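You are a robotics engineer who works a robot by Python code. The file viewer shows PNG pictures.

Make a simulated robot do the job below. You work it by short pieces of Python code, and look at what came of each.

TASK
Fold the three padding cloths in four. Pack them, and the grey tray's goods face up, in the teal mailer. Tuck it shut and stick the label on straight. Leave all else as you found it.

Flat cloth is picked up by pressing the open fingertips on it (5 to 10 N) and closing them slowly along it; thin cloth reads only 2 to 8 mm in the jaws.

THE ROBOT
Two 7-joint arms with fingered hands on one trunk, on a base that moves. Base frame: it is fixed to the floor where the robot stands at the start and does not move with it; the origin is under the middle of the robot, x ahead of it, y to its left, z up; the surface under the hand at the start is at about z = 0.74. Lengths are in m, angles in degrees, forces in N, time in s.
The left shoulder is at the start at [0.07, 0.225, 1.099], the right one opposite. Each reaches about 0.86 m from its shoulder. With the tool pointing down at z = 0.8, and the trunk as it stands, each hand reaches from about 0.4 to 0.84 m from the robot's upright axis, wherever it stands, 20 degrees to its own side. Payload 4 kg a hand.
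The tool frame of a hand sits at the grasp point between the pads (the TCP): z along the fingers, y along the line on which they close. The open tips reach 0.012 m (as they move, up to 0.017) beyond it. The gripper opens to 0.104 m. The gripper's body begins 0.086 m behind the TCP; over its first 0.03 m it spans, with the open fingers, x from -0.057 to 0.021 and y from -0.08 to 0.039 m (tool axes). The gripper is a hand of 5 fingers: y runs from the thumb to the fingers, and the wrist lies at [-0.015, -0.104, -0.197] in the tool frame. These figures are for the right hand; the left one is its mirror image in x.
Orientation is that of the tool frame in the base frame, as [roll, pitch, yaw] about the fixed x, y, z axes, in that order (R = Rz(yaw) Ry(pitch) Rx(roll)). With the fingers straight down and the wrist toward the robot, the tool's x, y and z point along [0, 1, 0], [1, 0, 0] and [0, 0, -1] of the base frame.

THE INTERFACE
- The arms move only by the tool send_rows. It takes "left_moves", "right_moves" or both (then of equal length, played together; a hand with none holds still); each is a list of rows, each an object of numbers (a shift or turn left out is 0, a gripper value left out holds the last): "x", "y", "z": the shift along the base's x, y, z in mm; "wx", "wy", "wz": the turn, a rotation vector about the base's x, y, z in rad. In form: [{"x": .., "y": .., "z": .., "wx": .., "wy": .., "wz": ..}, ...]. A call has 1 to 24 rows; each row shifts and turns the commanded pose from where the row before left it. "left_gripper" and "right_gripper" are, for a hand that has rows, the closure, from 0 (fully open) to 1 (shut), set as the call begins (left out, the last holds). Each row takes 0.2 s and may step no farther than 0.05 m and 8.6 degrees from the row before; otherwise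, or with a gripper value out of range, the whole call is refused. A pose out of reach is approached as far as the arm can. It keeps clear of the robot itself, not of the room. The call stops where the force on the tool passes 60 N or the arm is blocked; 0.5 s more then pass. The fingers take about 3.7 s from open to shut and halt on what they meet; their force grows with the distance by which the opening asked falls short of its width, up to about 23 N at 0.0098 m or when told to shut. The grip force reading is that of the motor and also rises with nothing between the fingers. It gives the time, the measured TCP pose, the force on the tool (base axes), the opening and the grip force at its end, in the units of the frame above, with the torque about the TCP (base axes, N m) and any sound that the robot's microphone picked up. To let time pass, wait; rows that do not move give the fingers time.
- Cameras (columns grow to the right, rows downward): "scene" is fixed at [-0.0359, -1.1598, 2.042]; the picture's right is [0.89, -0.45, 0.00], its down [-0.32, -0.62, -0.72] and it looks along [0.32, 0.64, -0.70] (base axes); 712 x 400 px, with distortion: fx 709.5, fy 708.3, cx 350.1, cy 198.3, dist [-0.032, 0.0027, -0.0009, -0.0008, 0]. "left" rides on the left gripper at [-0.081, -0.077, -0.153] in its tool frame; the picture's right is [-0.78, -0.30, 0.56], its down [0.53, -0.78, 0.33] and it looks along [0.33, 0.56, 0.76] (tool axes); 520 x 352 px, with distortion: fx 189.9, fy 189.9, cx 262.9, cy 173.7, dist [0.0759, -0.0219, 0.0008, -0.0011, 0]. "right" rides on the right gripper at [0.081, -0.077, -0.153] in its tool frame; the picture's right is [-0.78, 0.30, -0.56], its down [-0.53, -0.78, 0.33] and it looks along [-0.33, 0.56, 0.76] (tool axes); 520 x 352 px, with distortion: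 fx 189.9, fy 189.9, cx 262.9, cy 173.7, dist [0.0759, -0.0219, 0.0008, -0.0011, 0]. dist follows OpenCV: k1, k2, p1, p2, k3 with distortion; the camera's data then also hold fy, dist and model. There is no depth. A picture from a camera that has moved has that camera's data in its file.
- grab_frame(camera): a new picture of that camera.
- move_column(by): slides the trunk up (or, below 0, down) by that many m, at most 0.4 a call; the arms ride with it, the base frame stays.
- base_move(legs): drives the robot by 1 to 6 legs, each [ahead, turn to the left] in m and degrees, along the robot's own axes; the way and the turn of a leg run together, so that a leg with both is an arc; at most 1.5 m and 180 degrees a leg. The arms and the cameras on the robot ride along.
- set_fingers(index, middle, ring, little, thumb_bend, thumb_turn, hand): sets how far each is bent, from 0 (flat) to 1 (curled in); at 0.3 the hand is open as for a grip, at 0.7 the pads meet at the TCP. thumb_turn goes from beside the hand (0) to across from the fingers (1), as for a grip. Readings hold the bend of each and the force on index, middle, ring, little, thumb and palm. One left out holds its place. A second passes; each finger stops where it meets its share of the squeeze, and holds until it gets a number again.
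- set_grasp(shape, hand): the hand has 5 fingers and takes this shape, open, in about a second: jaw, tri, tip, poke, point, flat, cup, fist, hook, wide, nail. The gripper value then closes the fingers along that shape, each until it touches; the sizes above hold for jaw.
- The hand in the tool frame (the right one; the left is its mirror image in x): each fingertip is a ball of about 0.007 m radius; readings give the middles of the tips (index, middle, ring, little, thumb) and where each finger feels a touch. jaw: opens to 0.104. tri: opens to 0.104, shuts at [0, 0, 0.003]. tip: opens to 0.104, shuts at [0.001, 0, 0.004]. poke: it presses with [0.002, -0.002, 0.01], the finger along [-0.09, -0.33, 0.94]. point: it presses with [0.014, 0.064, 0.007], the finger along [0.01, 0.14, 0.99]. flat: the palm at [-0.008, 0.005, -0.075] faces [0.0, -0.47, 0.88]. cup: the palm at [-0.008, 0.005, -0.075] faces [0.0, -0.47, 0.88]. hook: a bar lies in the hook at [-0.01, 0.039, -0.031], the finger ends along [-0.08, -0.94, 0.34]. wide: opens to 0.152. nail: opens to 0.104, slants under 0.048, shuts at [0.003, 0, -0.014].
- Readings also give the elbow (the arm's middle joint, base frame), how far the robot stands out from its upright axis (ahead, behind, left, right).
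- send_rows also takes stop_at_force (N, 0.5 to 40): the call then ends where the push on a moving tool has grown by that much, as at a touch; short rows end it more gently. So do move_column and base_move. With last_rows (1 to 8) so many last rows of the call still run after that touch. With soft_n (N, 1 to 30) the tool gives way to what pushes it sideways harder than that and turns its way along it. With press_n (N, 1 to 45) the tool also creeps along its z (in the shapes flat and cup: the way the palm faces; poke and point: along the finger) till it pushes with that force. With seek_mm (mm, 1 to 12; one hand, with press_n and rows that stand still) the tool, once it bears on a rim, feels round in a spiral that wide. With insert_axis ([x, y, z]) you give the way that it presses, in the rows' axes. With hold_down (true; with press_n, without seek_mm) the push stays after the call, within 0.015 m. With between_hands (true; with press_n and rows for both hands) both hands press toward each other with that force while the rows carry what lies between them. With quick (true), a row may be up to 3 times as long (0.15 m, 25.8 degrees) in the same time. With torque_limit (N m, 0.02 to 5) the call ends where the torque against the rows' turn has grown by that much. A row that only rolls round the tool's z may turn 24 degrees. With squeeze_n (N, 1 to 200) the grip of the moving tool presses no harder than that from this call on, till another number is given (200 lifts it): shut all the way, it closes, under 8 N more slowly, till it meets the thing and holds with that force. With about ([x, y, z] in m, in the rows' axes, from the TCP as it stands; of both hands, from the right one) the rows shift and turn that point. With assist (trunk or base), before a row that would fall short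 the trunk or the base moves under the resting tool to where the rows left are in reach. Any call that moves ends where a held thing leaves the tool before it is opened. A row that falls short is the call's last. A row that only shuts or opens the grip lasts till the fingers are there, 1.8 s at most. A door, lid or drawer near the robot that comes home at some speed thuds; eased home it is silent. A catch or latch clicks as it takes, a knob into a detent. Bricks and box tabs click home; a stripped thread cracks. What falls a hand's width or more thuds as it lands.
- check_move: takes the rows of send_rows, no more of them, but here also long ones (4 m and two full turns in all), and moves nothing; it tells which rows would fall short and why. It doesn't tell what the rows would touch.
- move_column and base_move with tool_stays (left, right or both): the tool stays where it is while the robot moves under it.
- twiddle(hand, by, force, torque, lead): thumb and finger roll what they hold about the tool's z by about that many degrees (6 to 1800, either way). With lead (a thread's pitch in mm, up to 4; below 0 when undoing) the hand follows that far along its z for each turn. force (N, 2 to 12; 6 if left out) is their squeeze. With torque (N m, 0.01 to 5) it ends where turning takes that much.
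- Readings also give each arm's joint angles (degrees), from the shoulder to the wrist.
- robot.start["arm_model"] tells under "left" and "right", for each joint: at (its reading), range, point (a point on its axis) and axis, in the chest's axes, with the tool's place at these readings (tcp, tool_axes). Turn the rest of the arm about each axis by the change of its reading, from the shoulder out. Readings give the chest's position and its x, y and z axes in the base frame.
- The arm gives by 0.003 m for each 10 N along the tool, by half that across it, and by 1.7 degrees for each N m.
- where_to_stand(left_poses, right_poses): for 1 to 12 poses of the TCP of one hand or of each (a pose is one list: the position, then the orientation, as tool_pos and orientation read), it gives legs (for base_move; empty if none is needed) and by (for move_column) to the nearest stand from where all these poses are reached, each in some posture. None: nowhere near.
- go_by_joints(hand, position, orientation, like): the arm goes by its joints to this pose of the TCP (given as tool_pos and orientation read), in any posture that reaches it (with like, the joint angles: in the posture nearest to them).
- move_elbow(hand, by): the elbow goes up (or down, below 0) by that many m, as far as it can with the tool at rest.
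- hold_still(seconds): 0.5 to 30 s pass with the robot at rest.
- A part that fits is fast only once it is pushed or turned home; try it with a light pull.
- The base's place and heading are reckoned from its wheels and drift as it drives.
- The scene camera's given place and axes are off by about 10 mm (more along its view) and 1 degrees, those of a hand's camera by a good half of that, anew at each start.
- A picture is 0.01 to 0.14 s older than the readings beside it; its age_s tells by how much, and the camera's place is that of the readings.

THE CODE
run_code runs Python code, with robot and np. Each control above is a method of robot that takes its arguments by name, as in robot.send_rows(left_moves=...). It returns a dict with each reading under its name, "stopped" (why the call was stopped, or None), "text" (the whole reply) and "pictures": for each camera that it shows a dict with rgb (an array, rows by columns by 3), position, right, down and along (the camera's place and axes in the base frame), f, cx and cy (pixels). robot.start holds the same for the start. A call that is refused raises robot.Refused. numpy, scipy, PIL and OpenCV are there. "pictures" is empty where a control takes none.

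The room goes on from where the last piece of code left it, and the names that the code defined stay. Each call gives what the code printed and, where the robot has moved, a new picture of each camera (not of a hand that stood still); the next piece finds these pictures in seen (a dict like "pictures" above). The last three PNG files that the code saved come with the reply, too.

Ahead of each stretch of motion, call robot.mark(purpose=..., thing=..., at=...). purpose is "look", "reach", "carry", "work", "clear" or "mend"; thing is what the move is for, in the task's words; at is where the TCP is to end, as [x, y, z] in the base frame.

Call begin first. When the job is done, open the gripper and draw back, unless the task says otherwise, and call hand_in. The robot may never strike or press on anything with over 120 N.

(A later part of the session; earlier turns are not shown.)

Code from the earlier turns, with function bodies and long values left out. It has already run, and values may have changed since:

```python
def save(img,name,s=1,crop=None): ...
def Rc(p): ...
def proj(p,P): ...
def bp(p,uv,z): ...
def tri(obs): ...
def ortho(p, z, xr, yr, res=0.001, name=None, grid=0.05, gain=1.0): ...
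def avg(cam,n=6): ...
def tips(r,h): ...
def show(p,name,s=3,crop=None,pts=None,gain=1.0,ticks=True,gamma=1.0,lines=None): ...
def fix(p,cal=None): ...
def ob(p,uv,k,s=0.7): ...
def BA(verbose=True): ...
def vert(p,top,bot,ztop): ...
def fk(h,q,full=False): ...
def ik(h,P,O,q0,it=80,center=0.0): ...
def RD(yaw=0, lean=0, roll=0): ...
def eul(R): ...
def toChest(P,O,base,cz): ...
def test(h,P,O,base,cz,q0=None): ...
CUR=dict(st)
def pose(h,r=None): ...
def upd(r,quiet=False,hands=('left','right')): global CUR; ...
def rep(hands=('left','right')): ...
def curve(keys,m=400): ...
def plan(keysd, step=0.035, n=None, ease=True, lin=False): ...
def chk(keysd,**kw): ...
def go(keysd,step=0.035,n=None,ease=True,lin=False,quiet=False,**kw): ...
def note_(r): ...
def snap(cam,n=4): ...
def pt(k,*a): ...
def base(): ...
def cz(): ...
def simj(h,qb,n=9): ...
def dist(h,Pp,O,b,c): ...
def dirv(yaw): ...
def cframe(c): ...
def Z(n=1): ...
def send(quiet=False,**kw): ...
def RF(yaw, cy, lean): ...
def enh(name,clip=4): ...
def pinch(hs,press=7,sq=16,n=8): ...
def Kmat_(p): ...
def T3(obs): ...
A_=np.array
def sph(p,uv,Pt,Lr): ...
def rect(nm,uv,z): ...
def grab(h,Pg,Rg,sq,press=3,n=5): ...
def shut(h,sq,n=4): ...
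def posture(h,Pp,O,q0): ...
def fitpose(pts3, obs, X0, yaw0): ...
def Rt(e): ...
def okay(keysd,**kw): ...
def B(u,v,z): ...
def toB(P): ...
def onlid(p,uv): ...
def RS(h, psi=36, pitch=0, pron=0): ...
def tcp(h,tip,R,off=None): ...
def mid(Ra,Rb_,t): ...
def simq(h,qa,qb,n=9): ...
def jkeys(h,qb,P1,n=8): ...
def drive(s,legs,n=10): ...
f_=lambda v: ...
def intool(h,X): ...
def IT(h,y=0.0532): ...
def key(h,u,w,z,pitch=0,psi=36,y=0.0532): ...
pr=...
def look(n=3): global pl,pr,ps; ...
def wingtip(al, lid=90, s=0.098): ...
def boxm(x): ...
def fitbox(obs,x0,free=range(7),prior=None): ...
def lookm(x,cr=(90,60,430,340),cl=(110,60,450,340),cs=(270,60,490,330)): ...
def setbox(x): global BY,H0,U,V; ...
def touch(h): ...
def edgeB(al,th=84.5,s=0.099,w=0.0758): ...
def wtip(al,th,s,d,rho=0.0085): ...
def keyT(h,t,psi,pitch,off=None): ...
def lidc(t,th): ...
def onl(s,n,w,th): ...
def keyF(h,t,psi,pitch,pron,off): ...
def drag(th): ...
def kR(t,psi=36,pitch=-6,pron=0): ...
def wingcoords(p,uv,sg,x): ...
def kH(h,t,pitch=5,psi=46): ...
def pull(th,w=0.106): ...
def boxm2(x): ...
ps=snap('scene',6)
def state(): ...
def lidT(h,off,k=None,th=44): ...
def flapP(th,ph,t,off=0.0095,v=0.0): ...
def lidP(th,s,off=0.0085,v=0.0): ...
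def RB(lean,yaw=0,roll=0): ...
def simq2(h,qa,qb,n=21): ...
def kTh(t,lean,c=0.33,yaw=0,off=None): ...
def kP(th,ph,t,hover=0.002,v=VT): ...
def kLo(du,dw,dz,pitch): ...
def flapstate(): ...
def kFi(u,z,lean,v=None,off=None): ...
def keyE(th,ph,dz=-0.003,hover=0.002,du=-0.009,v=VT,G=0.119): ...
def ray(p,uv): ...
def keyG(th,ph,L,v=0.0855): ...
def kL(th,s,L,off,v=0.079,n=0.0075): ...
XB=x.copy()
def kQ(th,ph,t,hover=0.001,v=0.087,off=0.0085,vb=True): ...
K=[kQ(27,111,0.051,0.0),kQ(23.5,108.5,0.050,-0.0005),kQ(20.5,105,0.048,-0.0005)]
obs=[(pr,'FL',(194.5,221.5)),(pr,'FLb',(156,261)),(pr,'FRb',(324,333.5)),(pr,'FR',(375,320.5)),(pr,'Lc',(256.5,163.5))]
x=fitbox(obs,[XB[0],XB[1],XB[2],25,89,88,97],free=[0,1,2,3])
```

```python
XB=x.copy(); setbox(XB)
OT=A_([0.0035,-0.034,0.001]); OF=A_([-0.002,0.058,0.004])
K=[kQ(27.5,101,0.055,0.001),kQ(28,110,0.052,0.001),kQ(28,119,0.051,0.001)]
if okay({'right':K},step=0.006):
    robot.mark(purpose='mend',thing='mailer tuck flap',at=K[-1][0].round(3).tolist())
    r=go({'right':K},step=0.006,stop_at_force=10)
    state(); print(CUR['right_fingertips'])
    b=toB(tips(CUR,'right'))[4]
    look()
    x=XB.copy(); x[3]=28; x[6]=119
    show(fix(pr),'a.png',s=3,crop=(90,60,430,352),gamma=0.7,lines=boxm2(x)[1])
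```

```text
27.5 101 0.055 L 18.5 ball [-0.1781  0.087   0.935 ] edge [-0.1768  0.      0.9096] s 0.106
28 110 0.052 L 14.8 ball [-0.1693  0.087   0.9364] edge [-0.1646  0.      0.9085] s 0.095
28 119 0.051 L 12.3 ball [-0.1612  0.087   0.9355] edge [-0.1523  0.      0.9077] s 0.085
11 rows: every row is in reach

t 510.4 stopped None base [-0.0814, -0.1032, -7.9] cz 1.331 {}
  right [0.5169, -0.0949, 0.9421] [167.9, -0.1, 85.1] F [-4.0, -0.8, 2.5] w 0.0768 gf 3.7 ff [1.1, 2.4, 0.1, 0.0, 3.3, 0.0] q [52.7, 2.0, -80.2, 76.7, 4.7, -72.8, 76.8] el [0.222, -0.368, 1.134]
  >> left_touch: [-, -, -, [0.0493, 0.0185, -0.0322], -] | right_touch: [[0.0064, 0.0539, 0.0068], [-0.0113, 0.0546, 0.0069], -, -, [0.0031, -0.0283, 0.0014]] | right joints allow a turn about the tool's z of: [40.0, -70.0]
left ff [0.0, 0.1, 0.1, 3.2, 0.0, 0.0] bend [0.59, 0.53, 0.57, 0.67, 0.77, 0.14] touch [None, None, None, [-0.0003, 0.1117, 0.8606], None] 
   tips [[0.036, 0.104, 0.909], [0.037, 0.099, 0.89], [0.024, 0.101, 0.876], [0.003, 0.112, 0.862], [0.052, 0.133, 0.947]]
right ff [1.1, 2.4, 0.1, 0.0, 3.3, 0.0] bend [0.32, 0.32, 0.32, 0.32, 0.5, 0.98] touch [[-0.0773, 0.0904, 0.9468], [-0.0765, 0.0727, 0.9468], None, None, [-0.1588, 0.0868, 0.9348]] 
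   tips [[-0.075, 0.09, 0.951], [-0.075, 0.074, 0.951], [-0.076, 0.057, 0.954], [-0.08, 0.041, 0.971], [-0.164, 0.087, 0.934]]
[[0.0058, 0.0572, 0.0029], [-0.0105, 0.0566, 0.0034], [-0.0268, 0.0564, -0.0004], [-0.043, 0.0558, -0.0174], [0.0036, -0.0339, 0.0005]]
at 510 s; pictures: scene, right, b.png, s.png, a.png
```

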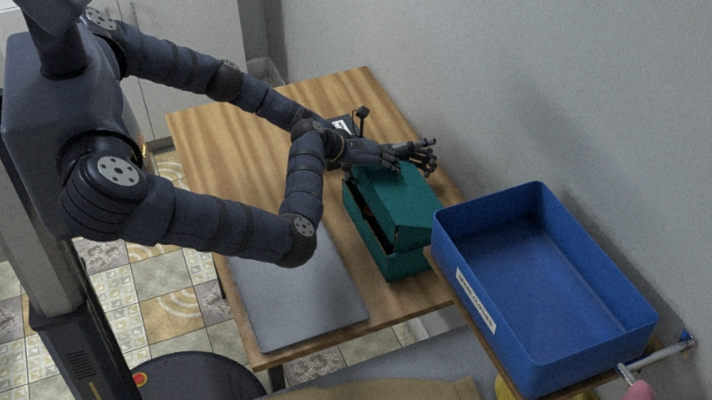

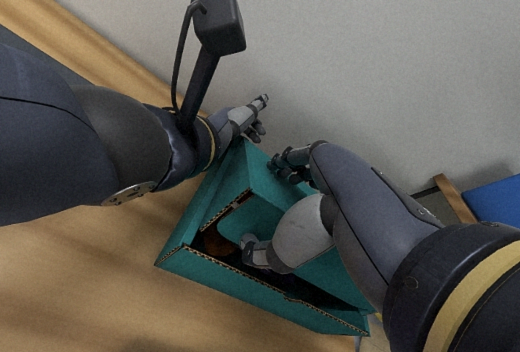

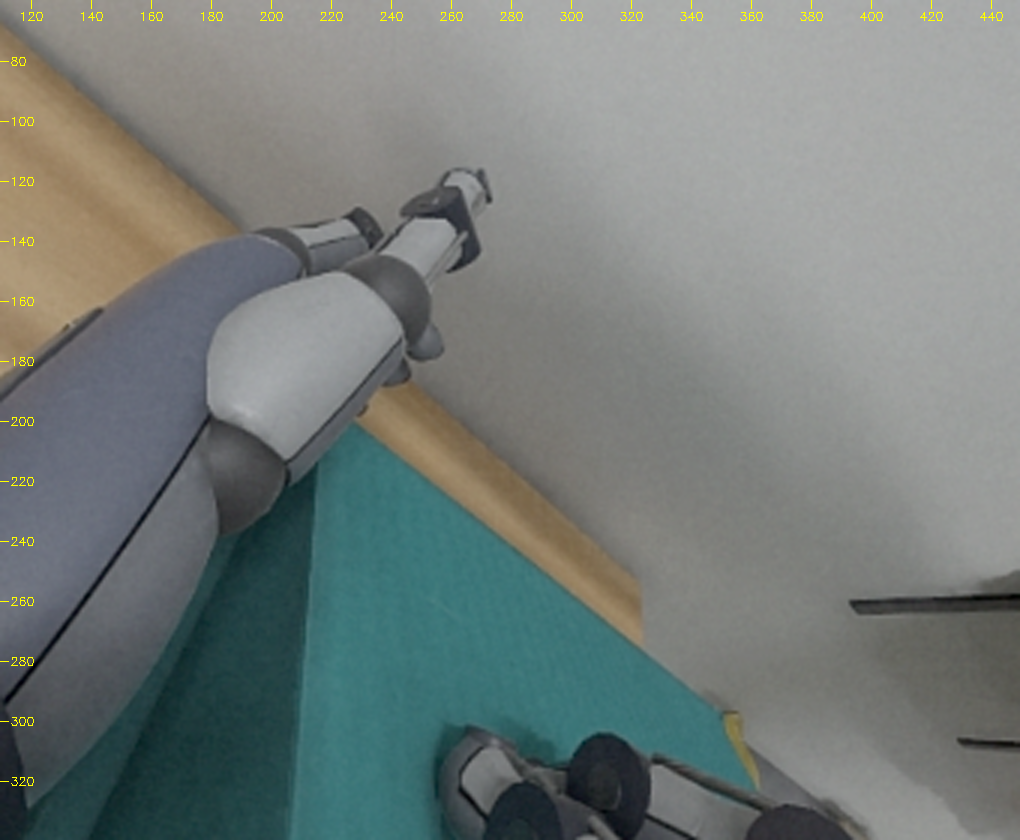

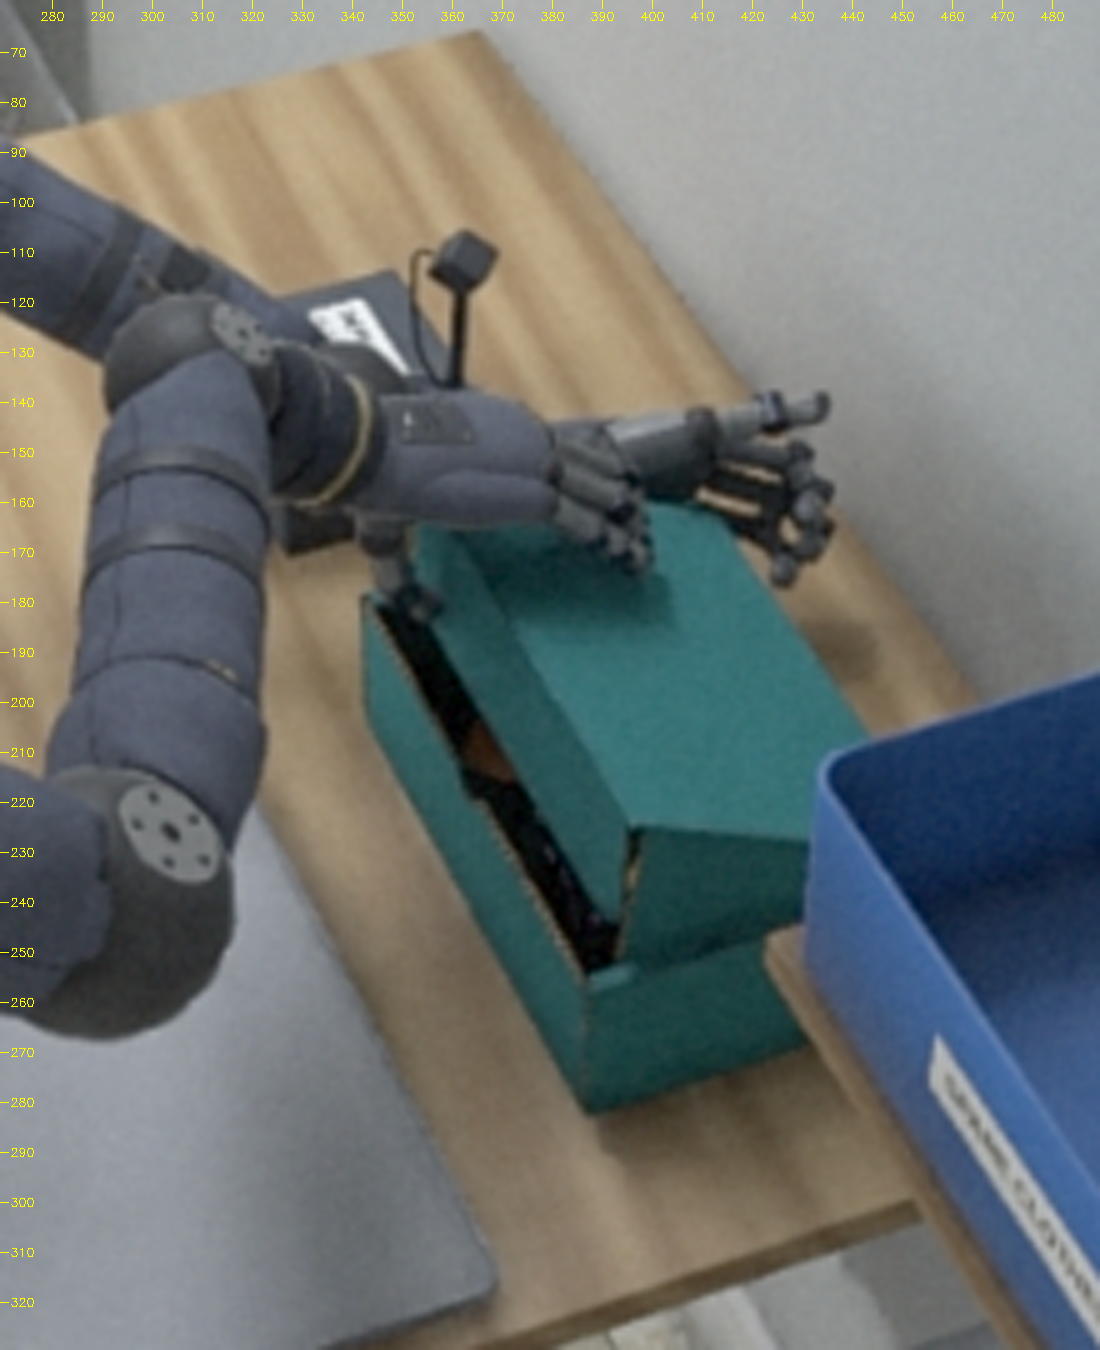

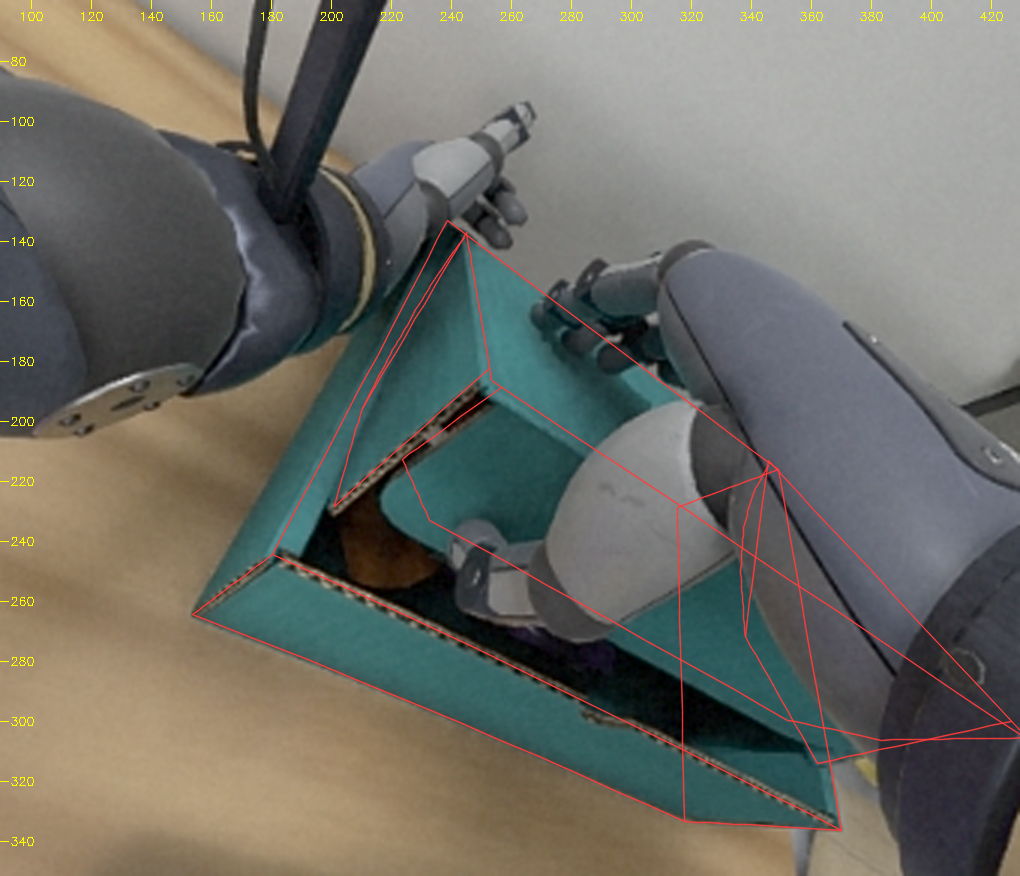

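```python
OT=A_([0.0036,-0.034,0.0005]); OF=A_([-0.002,0.057,0.0032])
K=[kQ(23.5,116,0.050,-0.0015),kQ(19.5,113,0.0455,-0.002)]
if okay({'right':K},step=0.006):
    robot.mark(purpose='work',thing='mailer tuck flap',at=K[-1][0].round(3).tolist())
    r=go({'right':K},n=5,stop_at_force=12)
    state(); print(CUR['right_fingertips'])
    look()
    x=XB.copy(); x[3]=20; x[6]=110
    show(fix(pr),'a.png',s=3,crop=(90,60,430,352),gamma=0.7,lines=boxm2(x)[1])
```

```text
23.5 116 0.05 L 15.1 ball [-0.1659  0.087   0.9241] edge [-0.1561  0.      0.8955] s 0.087
19.5 113 0.0455 L 16.0 ball [-0.1697  0.087   0.9171] edge [-0.1592  0.      0.8842] s 0.088
5 rows: every row is in reach

t 511.9 stopped None base [-0.0814, -0.1032, -7.9] cz 1.331 {}
  right [0.5124, -0.0946, 0.928] [163.5, 0.0, 84.8] F [-1.7, -0.3, 3.3] w 0.0781 gf 4.8 ff [2.2, 4.0, 0.1, 0.0, 2.6, 0.1] q [50.3, 2.2, -82.5, 77.0, -2.7, -71.9, 81.3] el [0.212, -0.368, 1.122]
  >> left_touch: [-, -, -, [0.0481, 0.0171, -0.032], -] | right_touch: [[0.0055, 0.0551, 0.0069], [-0.0107, 0.0564, 0.0066], -, -, [0.0038, -0.0285, 0.0008]] | right joints allow a turn about the tool's z of: [40.0, -70.0]
left ff [0.0, 0.0, 0.0, 3.3, 0.0, 0.0] bend [0.59, 0.53, 0.57, 0.68, 0.77, 0.14] touch [None, None, None, [-0.0012, 0.1107, 0.8619], None] 
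   tips [[0.036, 0.103, 0.908], [0.037, 0.098, 0.89], [0.024, 0.101, 0.875], [0.003, 0.111, 0.862], [0.052, 0.133, 0.946]]
right ff [2.2, 4.0, 0.1, 0.0, 2.6, 0.1] bend [0.31, 0.31, 0.32, 0.32, 0.5, 0.98] touch [[-0.0811, 0.0891, 0.937], [-0.08, 0.0729, 0.9377], None, None, [-0.163, 0.0876, 0.9191]] 
   tips [[-0.079, 0.09, 0.944], [-0.079, 0.073, 0.942], [-0.082, 0.057, 0.944], [-0.087, 0.041, 0.96], [-0.168, 0.087, 0.918]]
[[0.006, 0.059, 0.0012], [-0.0107, 0.0589, 0.0027], [-0.0268, 0.0564, -0.0004], [-0.043, 0.0558, -0.0174], [0.0036, -0.0339, 0.0005]]
at 512 s; pictures: scene, right, b.png, s.png, a.png
```

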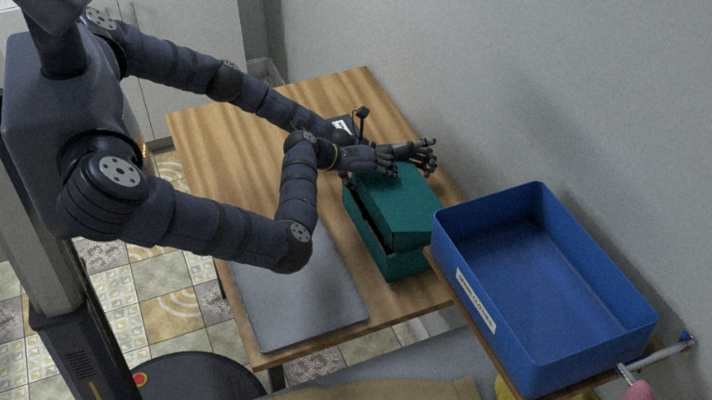

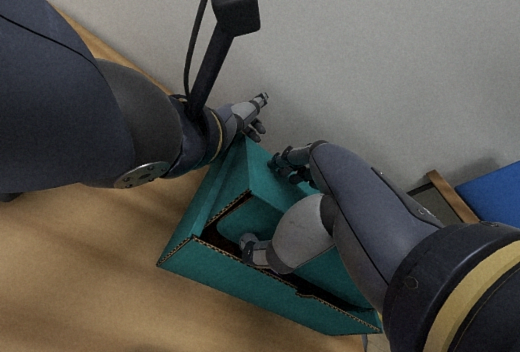

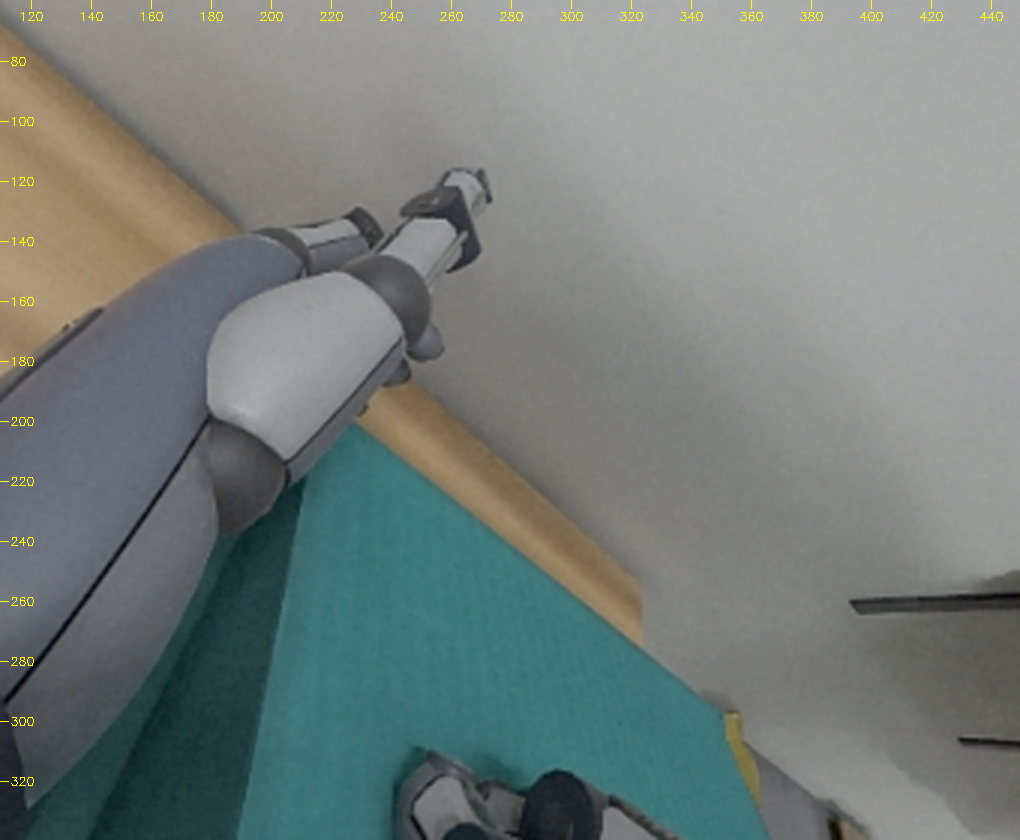

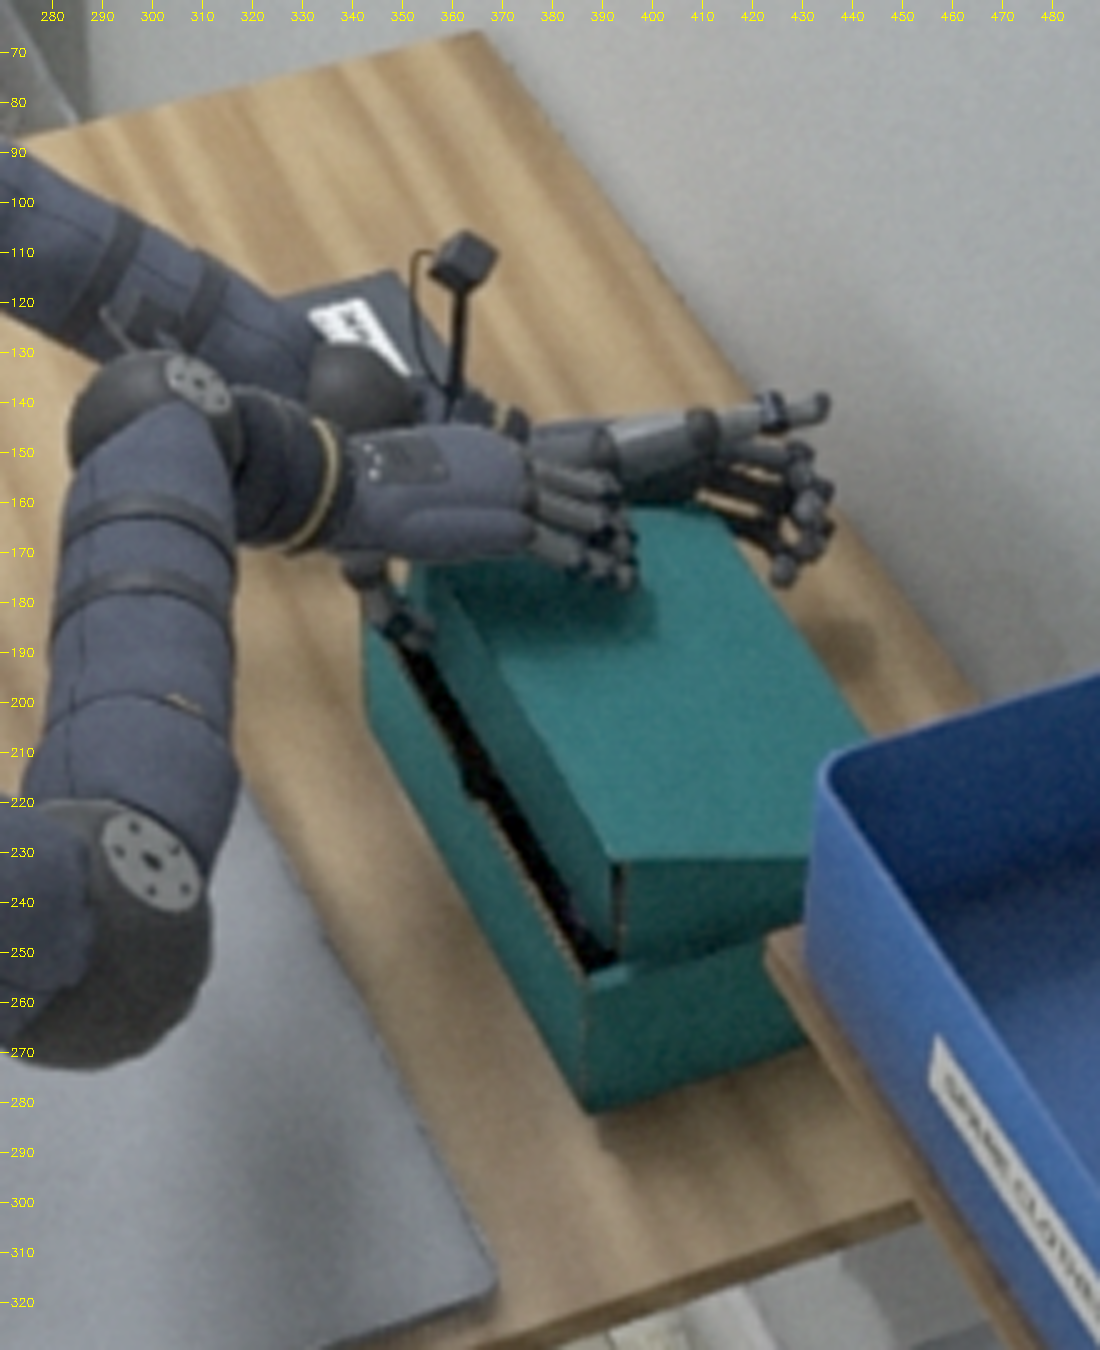

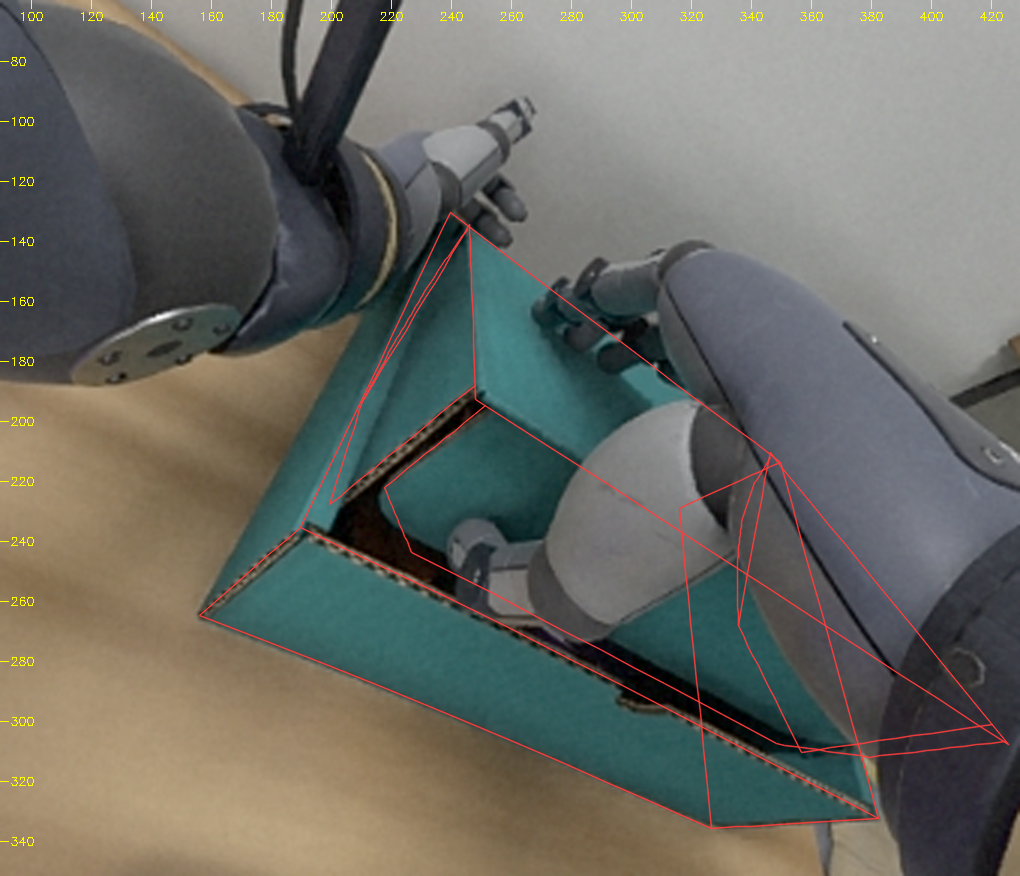

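```python
OF=A_([-0.002,0.058,0.0028])
def kF(th,s,L,v=0.078,n=0.006): 
    k=kL(th,s,L,OF,v,n); print(th,s,L,'thumb',toB(k[0]+k[1]@OT)[0]); return k
K=[kF(19,0.100,15),kF(17,0.116,14),kF(11,0.128,13),kF(5,0.134,12),kF(0,0.136,11,n=0.005)]
if okay({'right':K},step=0.008):
    robot.mark(purpose='work',thing='mailer lid',at=K[-1][0].round(3).tolist())
    r=go({'right':K},step=0.008,stop_at_force=12)
    state(); print(CUR['right_fingertips'])
    look()
    x=XB.copy(); x[3]=0; x[6]=90
    show(fix(pr),'a.png',s=3,crop=(90,60,430,352),gamma=0.7,lines=boxm2(x)[1][:1])
```

```text
19 0.1 15 thumb [-0.1821  0.0836  0.9216]
17 0.116 14 thumb [-0.199   0.0836  0.9246]
11 0.128 13 thumb [-0.2147  0.0836  0.9169]
5 0.134 12 thumb [-0.2234  0.0836  0.9058]
0 0.136 11 thumb [-0.2267  0.0836  0.8947]
11 rows: every row is in reach

t 514.5 stopped stopped in row 8 (right hand): the held thing left the tool; the commanded pose is now the measured one base [-0.0814, -0.1032, -7.9] cz 1.3299 {}
  right [0.4628, -0.0945, 0.9177] [167.9, 0.0, 84.9] F [2.5, -0.5, 2.2] w 0.073 gf 1.4 ff [0.5, 2.2, 0.0, 0.0, 0.0, 0.0] q [47.7, 5.1, -83.4, 85.7, -0.5, -78.2, 81.4] el [0.2, -0.383, 1.109]
  >> right_touch: [[0.0058, 0.0564, 0.0088], [-0.013, 0.0615, 0.0096], -, -, -] | right joints allow a turn about the tool's z of: [50.0, -70.0] | stopped in row 8 (right hand): the held thing left the tool; the commanded pose is now the measured one
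left ff [0.0, 0.0, 0.0, 0.0, 0.0, 0.0] bend [0.59, 0.53, 0.57, 0.68, 0.77, 0.14] touch [None, None, None, None, None] 
   tips [[0.036, 0.104, 0.908], [0.037, 0.099, 0.889], [0.024, 0.102, 0.874], [0.003, 0.111, 0.861], [0.052, 0.133, 0.946]]
right ff [0.5, 2.2, 0.0, 0.0, 0.0, 0.0] bend [0.31, 0.3, 0.32, 0.32, 0.5, 0.98] touch [[-0.1283, 0.0852, 0.9209], [-0.1232, 0.0664, 0.9212], None, None, None] 
   tips [[-0.128, 0.085, 0.927], [-0.126, 0.069, 0.927], [-0.13, 0.053, 0.93], [-0.134, 0.036, 0.946], [-0.214, 0.082, 0.914]]
[[0.0059, 0.0581, 0.0031], [-0.0104, 0.06, 0.003], [-0.0268, 0.0564, -0.0004], [-0.043, 0.0558, -0.0174], [0.0029, -0.0289, -0.0019]]
at 515 s; pictures: scene, right, b.png, s.png, a.png
```

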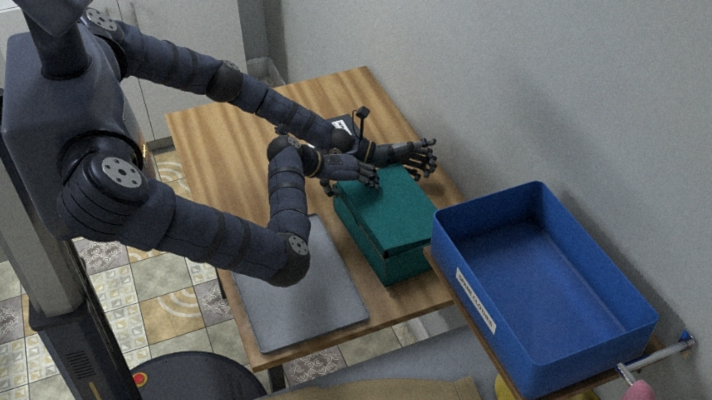

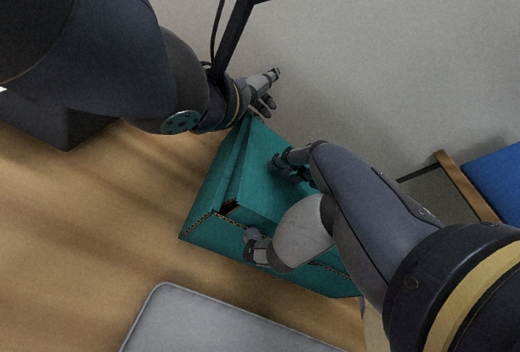

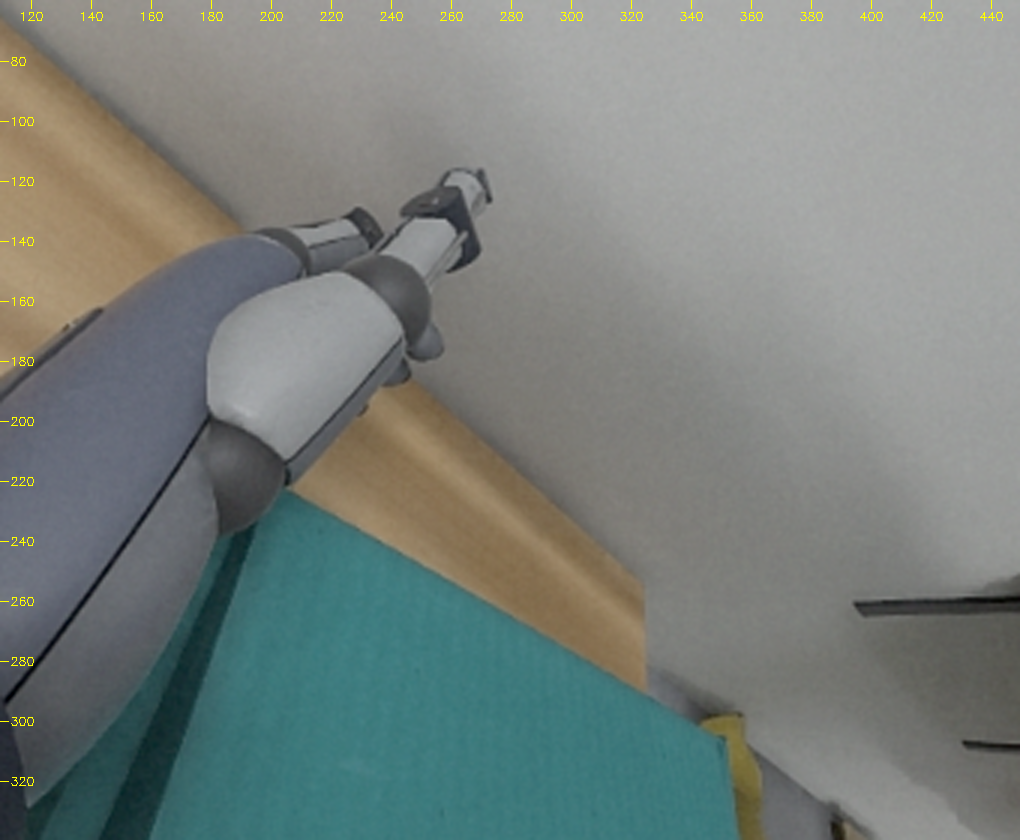

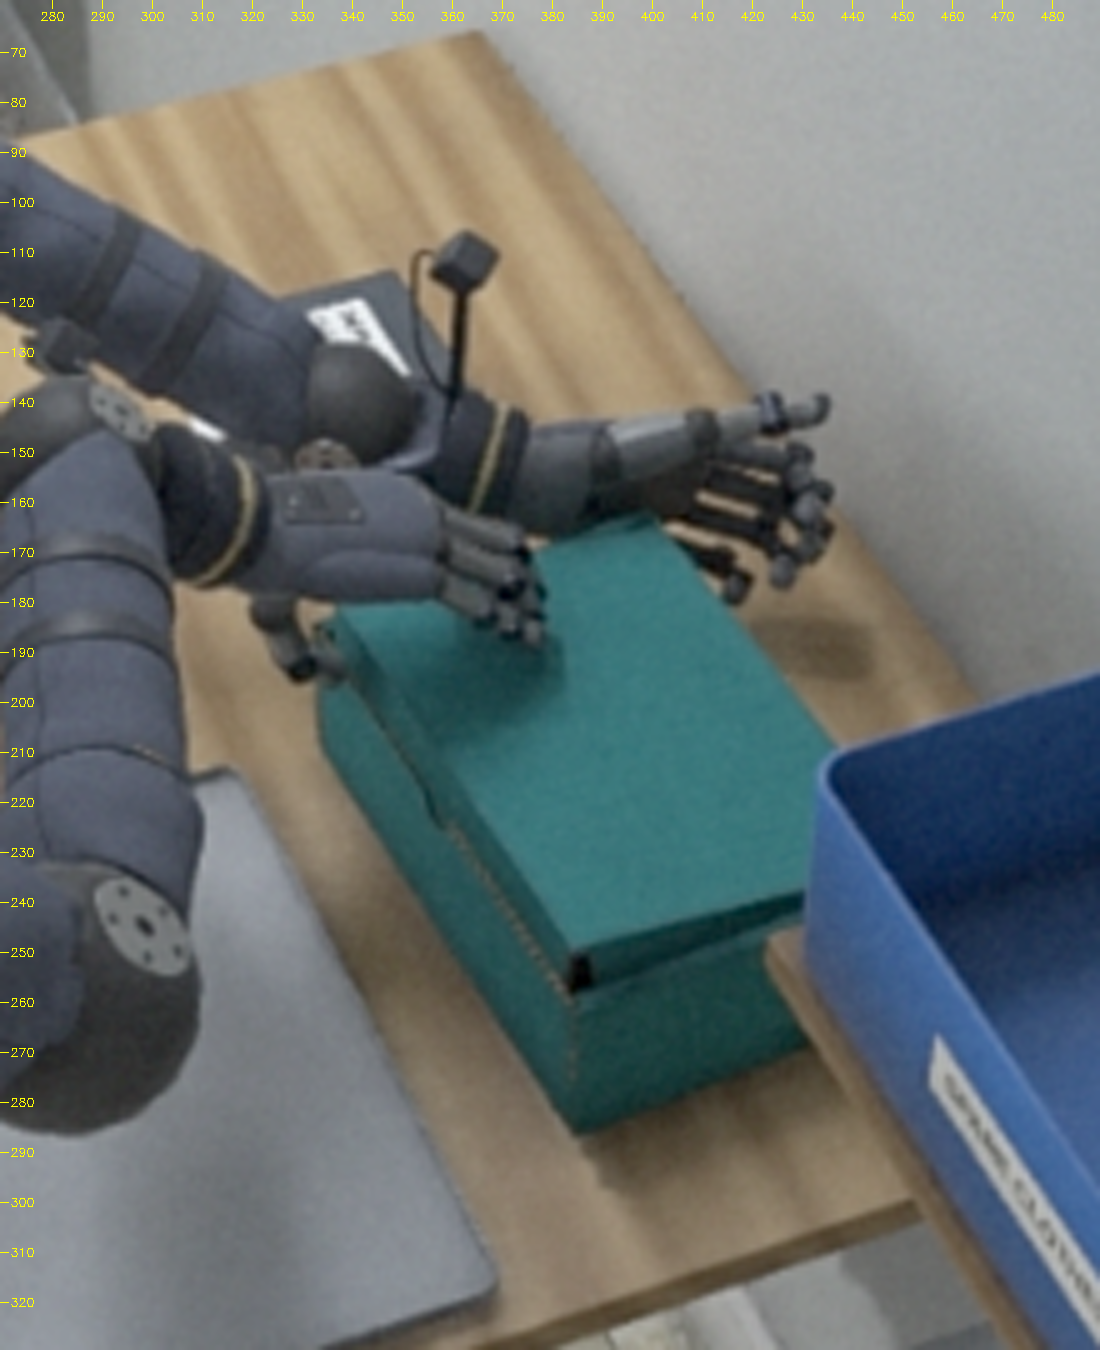

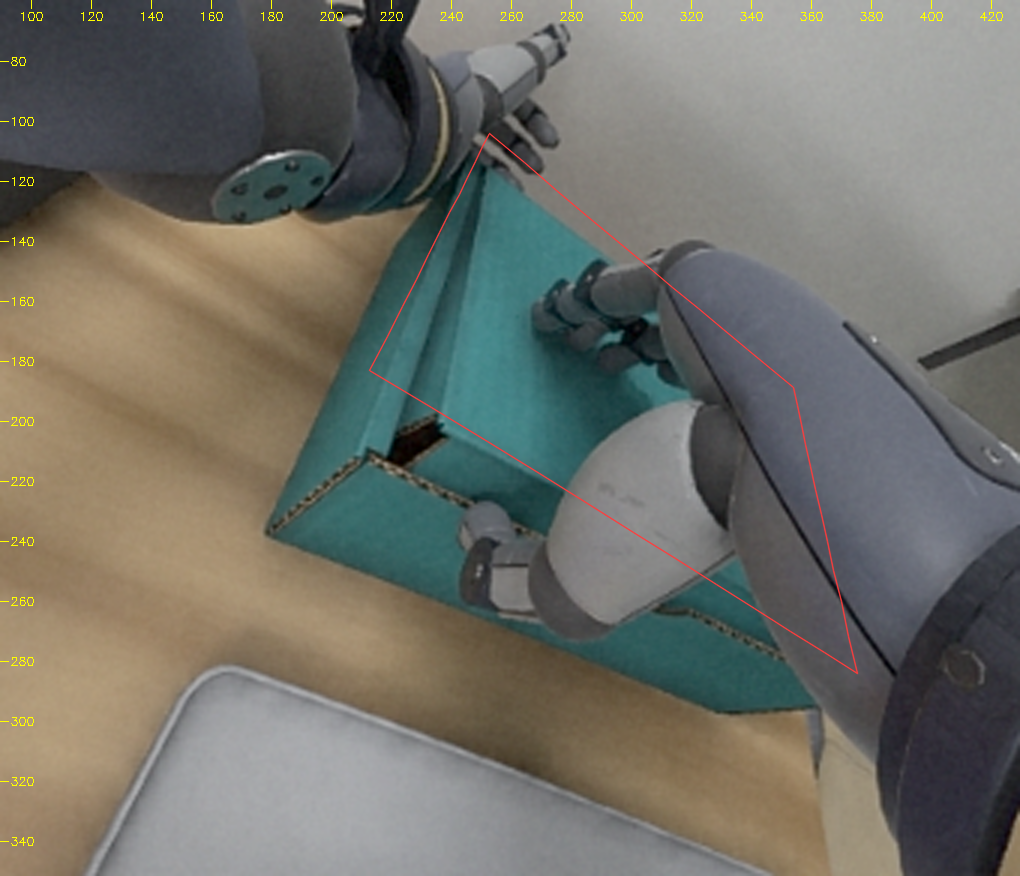

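```python
obs=[(pr,'FL',(212.5,210.3)),(pr,'FLb',(178.3,237.3)),(pr,'FRb',(331.7,298)),(pr,'Lc',(235.3,197.3))]
x=fitbox(obs,[XB[0]-0.02,XB[1],0,9,89,88,92],free=[0,1,2,3]); print(toB([x[0],x[1],0.905]))
XB=x.copy(); setbox(XB); state()
show(fix(pr),'a.png',s=3,crop=(90,60,430,352),gamma=0.7,lines=boxm2(x)[1])
show(fix(ps),'s.png',s=4,crop=(220,100,480,360),gamma=0.7,lines=boxm2(x)[1])
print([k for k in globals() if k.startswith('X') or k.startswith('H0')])
```

```text
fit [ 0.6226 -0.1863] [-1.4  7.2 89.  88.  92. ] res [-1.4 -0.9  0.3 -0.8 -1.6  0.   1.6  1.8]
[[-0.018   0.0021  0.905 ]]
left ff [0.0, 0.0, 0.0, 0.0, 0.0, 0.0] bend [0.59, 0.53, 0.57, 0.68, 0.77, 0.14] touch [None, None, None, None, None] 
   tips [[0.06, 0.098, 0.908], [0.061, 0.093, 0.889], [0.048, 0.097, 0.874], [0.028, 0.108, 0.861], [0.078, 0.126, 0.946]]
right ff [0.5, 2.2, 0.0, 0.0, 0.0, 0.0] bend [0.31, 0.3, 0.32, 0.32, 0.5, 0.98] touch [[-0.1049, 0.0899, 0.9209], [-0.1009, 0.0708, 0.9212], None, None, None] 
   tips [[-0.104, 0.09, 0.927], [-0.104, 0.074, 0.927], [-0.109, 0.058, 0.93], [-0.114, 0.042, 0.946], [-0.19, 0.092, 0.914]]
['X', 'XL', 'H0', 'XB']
at 515 s; pictures: a.png, s.png
```

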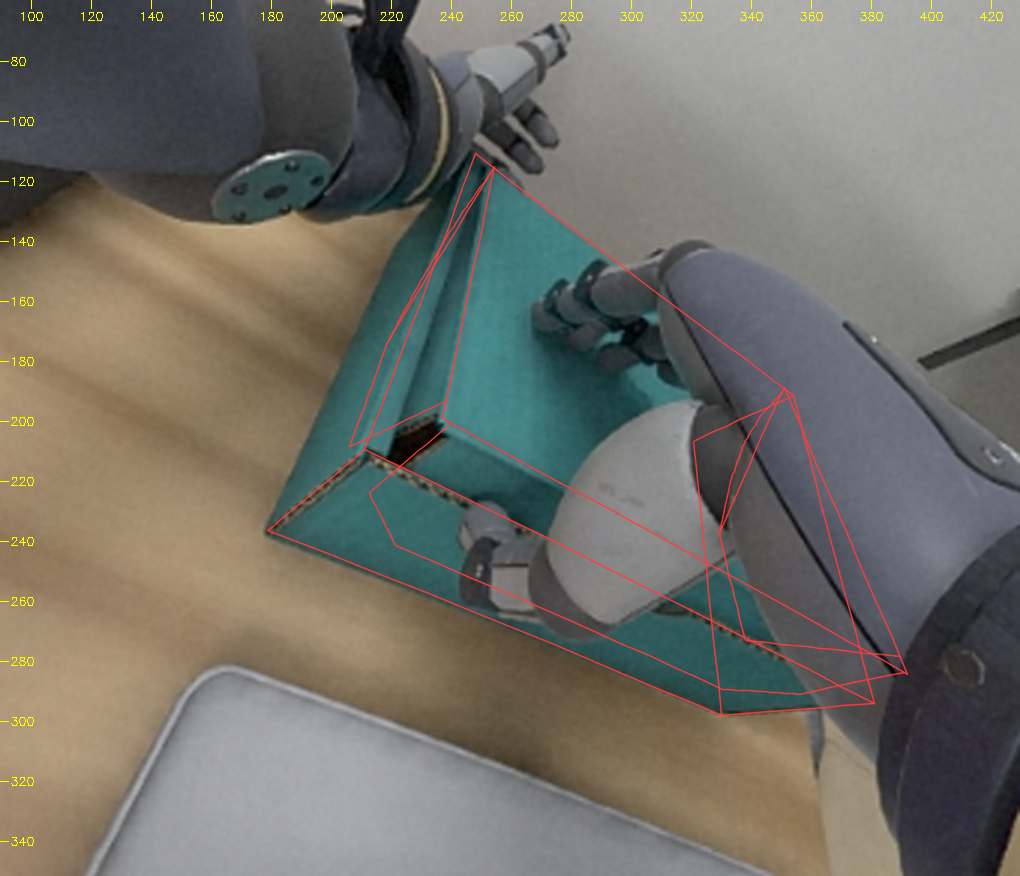

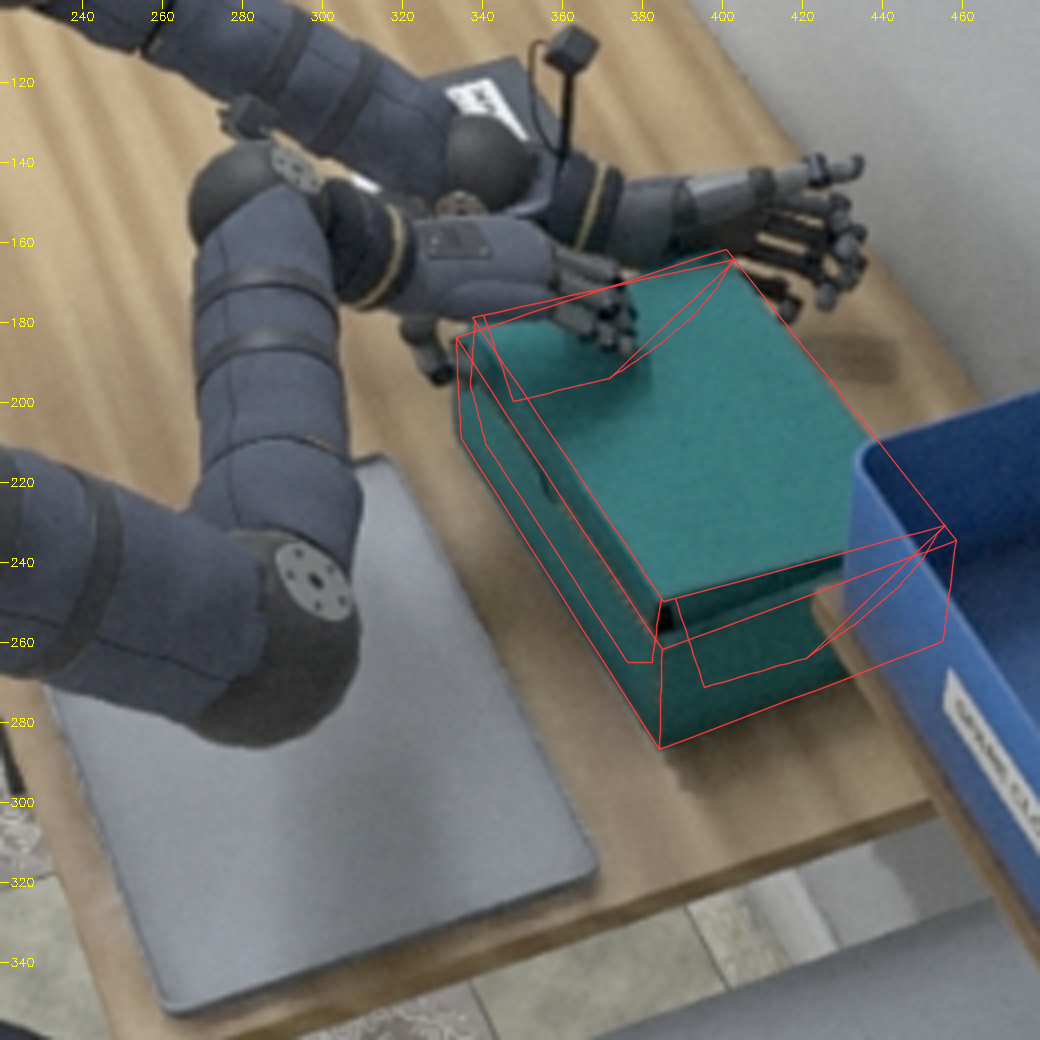

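```python
P,R=pose('right')
K=[(P+A_([-0.002,0,-0.003]),R),(P+A_([-0.003,0,-0.010]),R),(P+A_([-0.003,0,-0.022]),R)]
robot.mark(purpose='work',thing='mailer lid',at=K[-1][0].round(3).tolist())
r=go({'right':K},n=10,ease=False,right_gripper=0.0,stop_at_force=12)
state(); print(CUR['right_fingertips'], r['text'][-300:])
look()
x=XB.copy(); x[3]=0; x[6]=90
show(fix(pr),'a.png',s=3,crop=(90,60,430,352),gamma=0.7)
```

```text
t 516.9 stopped None base [-0.0814, -0.1032, -7.9] cz 1.33 {}
  right [0.4594, -0.0938, 0.8997] [166.9, 0.0, 84.9] F [1.3, -0.1, 7.1] w 0.096 gf 0.0 ff [0.0, 7.6, 0.0, 0.0, 0.1, 0.0] q [45.9, 4.7, -84.4, 83.7, -3.4, -76.1, 83.0] el [0.193, -0.38, 1.101]
  >> right_touch: [-, [-0.0097, 0.0641, 0.0108], -, -, -] | right joints allow a turn about the tool's z of: [40.0, -70.0]
left ff [0.0, 0.0, 0.1, 0.1, 0.1, 0.0] bend [0.59, 0.53, 0.57, 0.68, 0.77, 0.14] touch [None, None, None, None, None] 
   tips [[0.059, 0.098, 0.908], [0.06, 0.093, 0.89], [0.048, 0.097, 0.875], [0.027, 0.108, 0.862], [0.078, 0.126, 0.946]]
right ff [0.0, 7.6, 0.0, 0.0, 0.1, 0.0] bend [0.32, 0.29, 0.3, 0.3, 0.34, 0.98] touch [None, [-0.1014, 0.0746, 0.9037], None, None, None] 
   tips [[-0.108, 0.091, 0.91], [-0.106, 0.074, 0.911], [-0.109, 0.059, 0.913], [-0.117, 0.042, 0.931], [-0.222, 0.092, 0.884]]
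[[0.0059, 0.0581, 0.0031], [-0.0107, 0.0607, 0.0029], [-0.026, 0.06, 0.0002], [-0.0432, 0.057, -0.0189], [0.0, -0.0589, 0.002]]  turn about the tool's z of: [40.0, -70.0]
trunk travel left (down, up): [-0.825, 0.115]
robot x, y, heading: [-0.0814, -0.1032, -7.9]
stands out: [0.78, 0.27, 0.38, 0.31]
chest position: [-0.0799, -0.1053, 1.33]
chest axes: [[0.9894, -0.1451, 0.001], [0.1451, 0.9894, 0.0001], [-0.001, 0.0001, 1.0]]
at 518 s; pictures: scene, right, b.png, s.png, a.png
```

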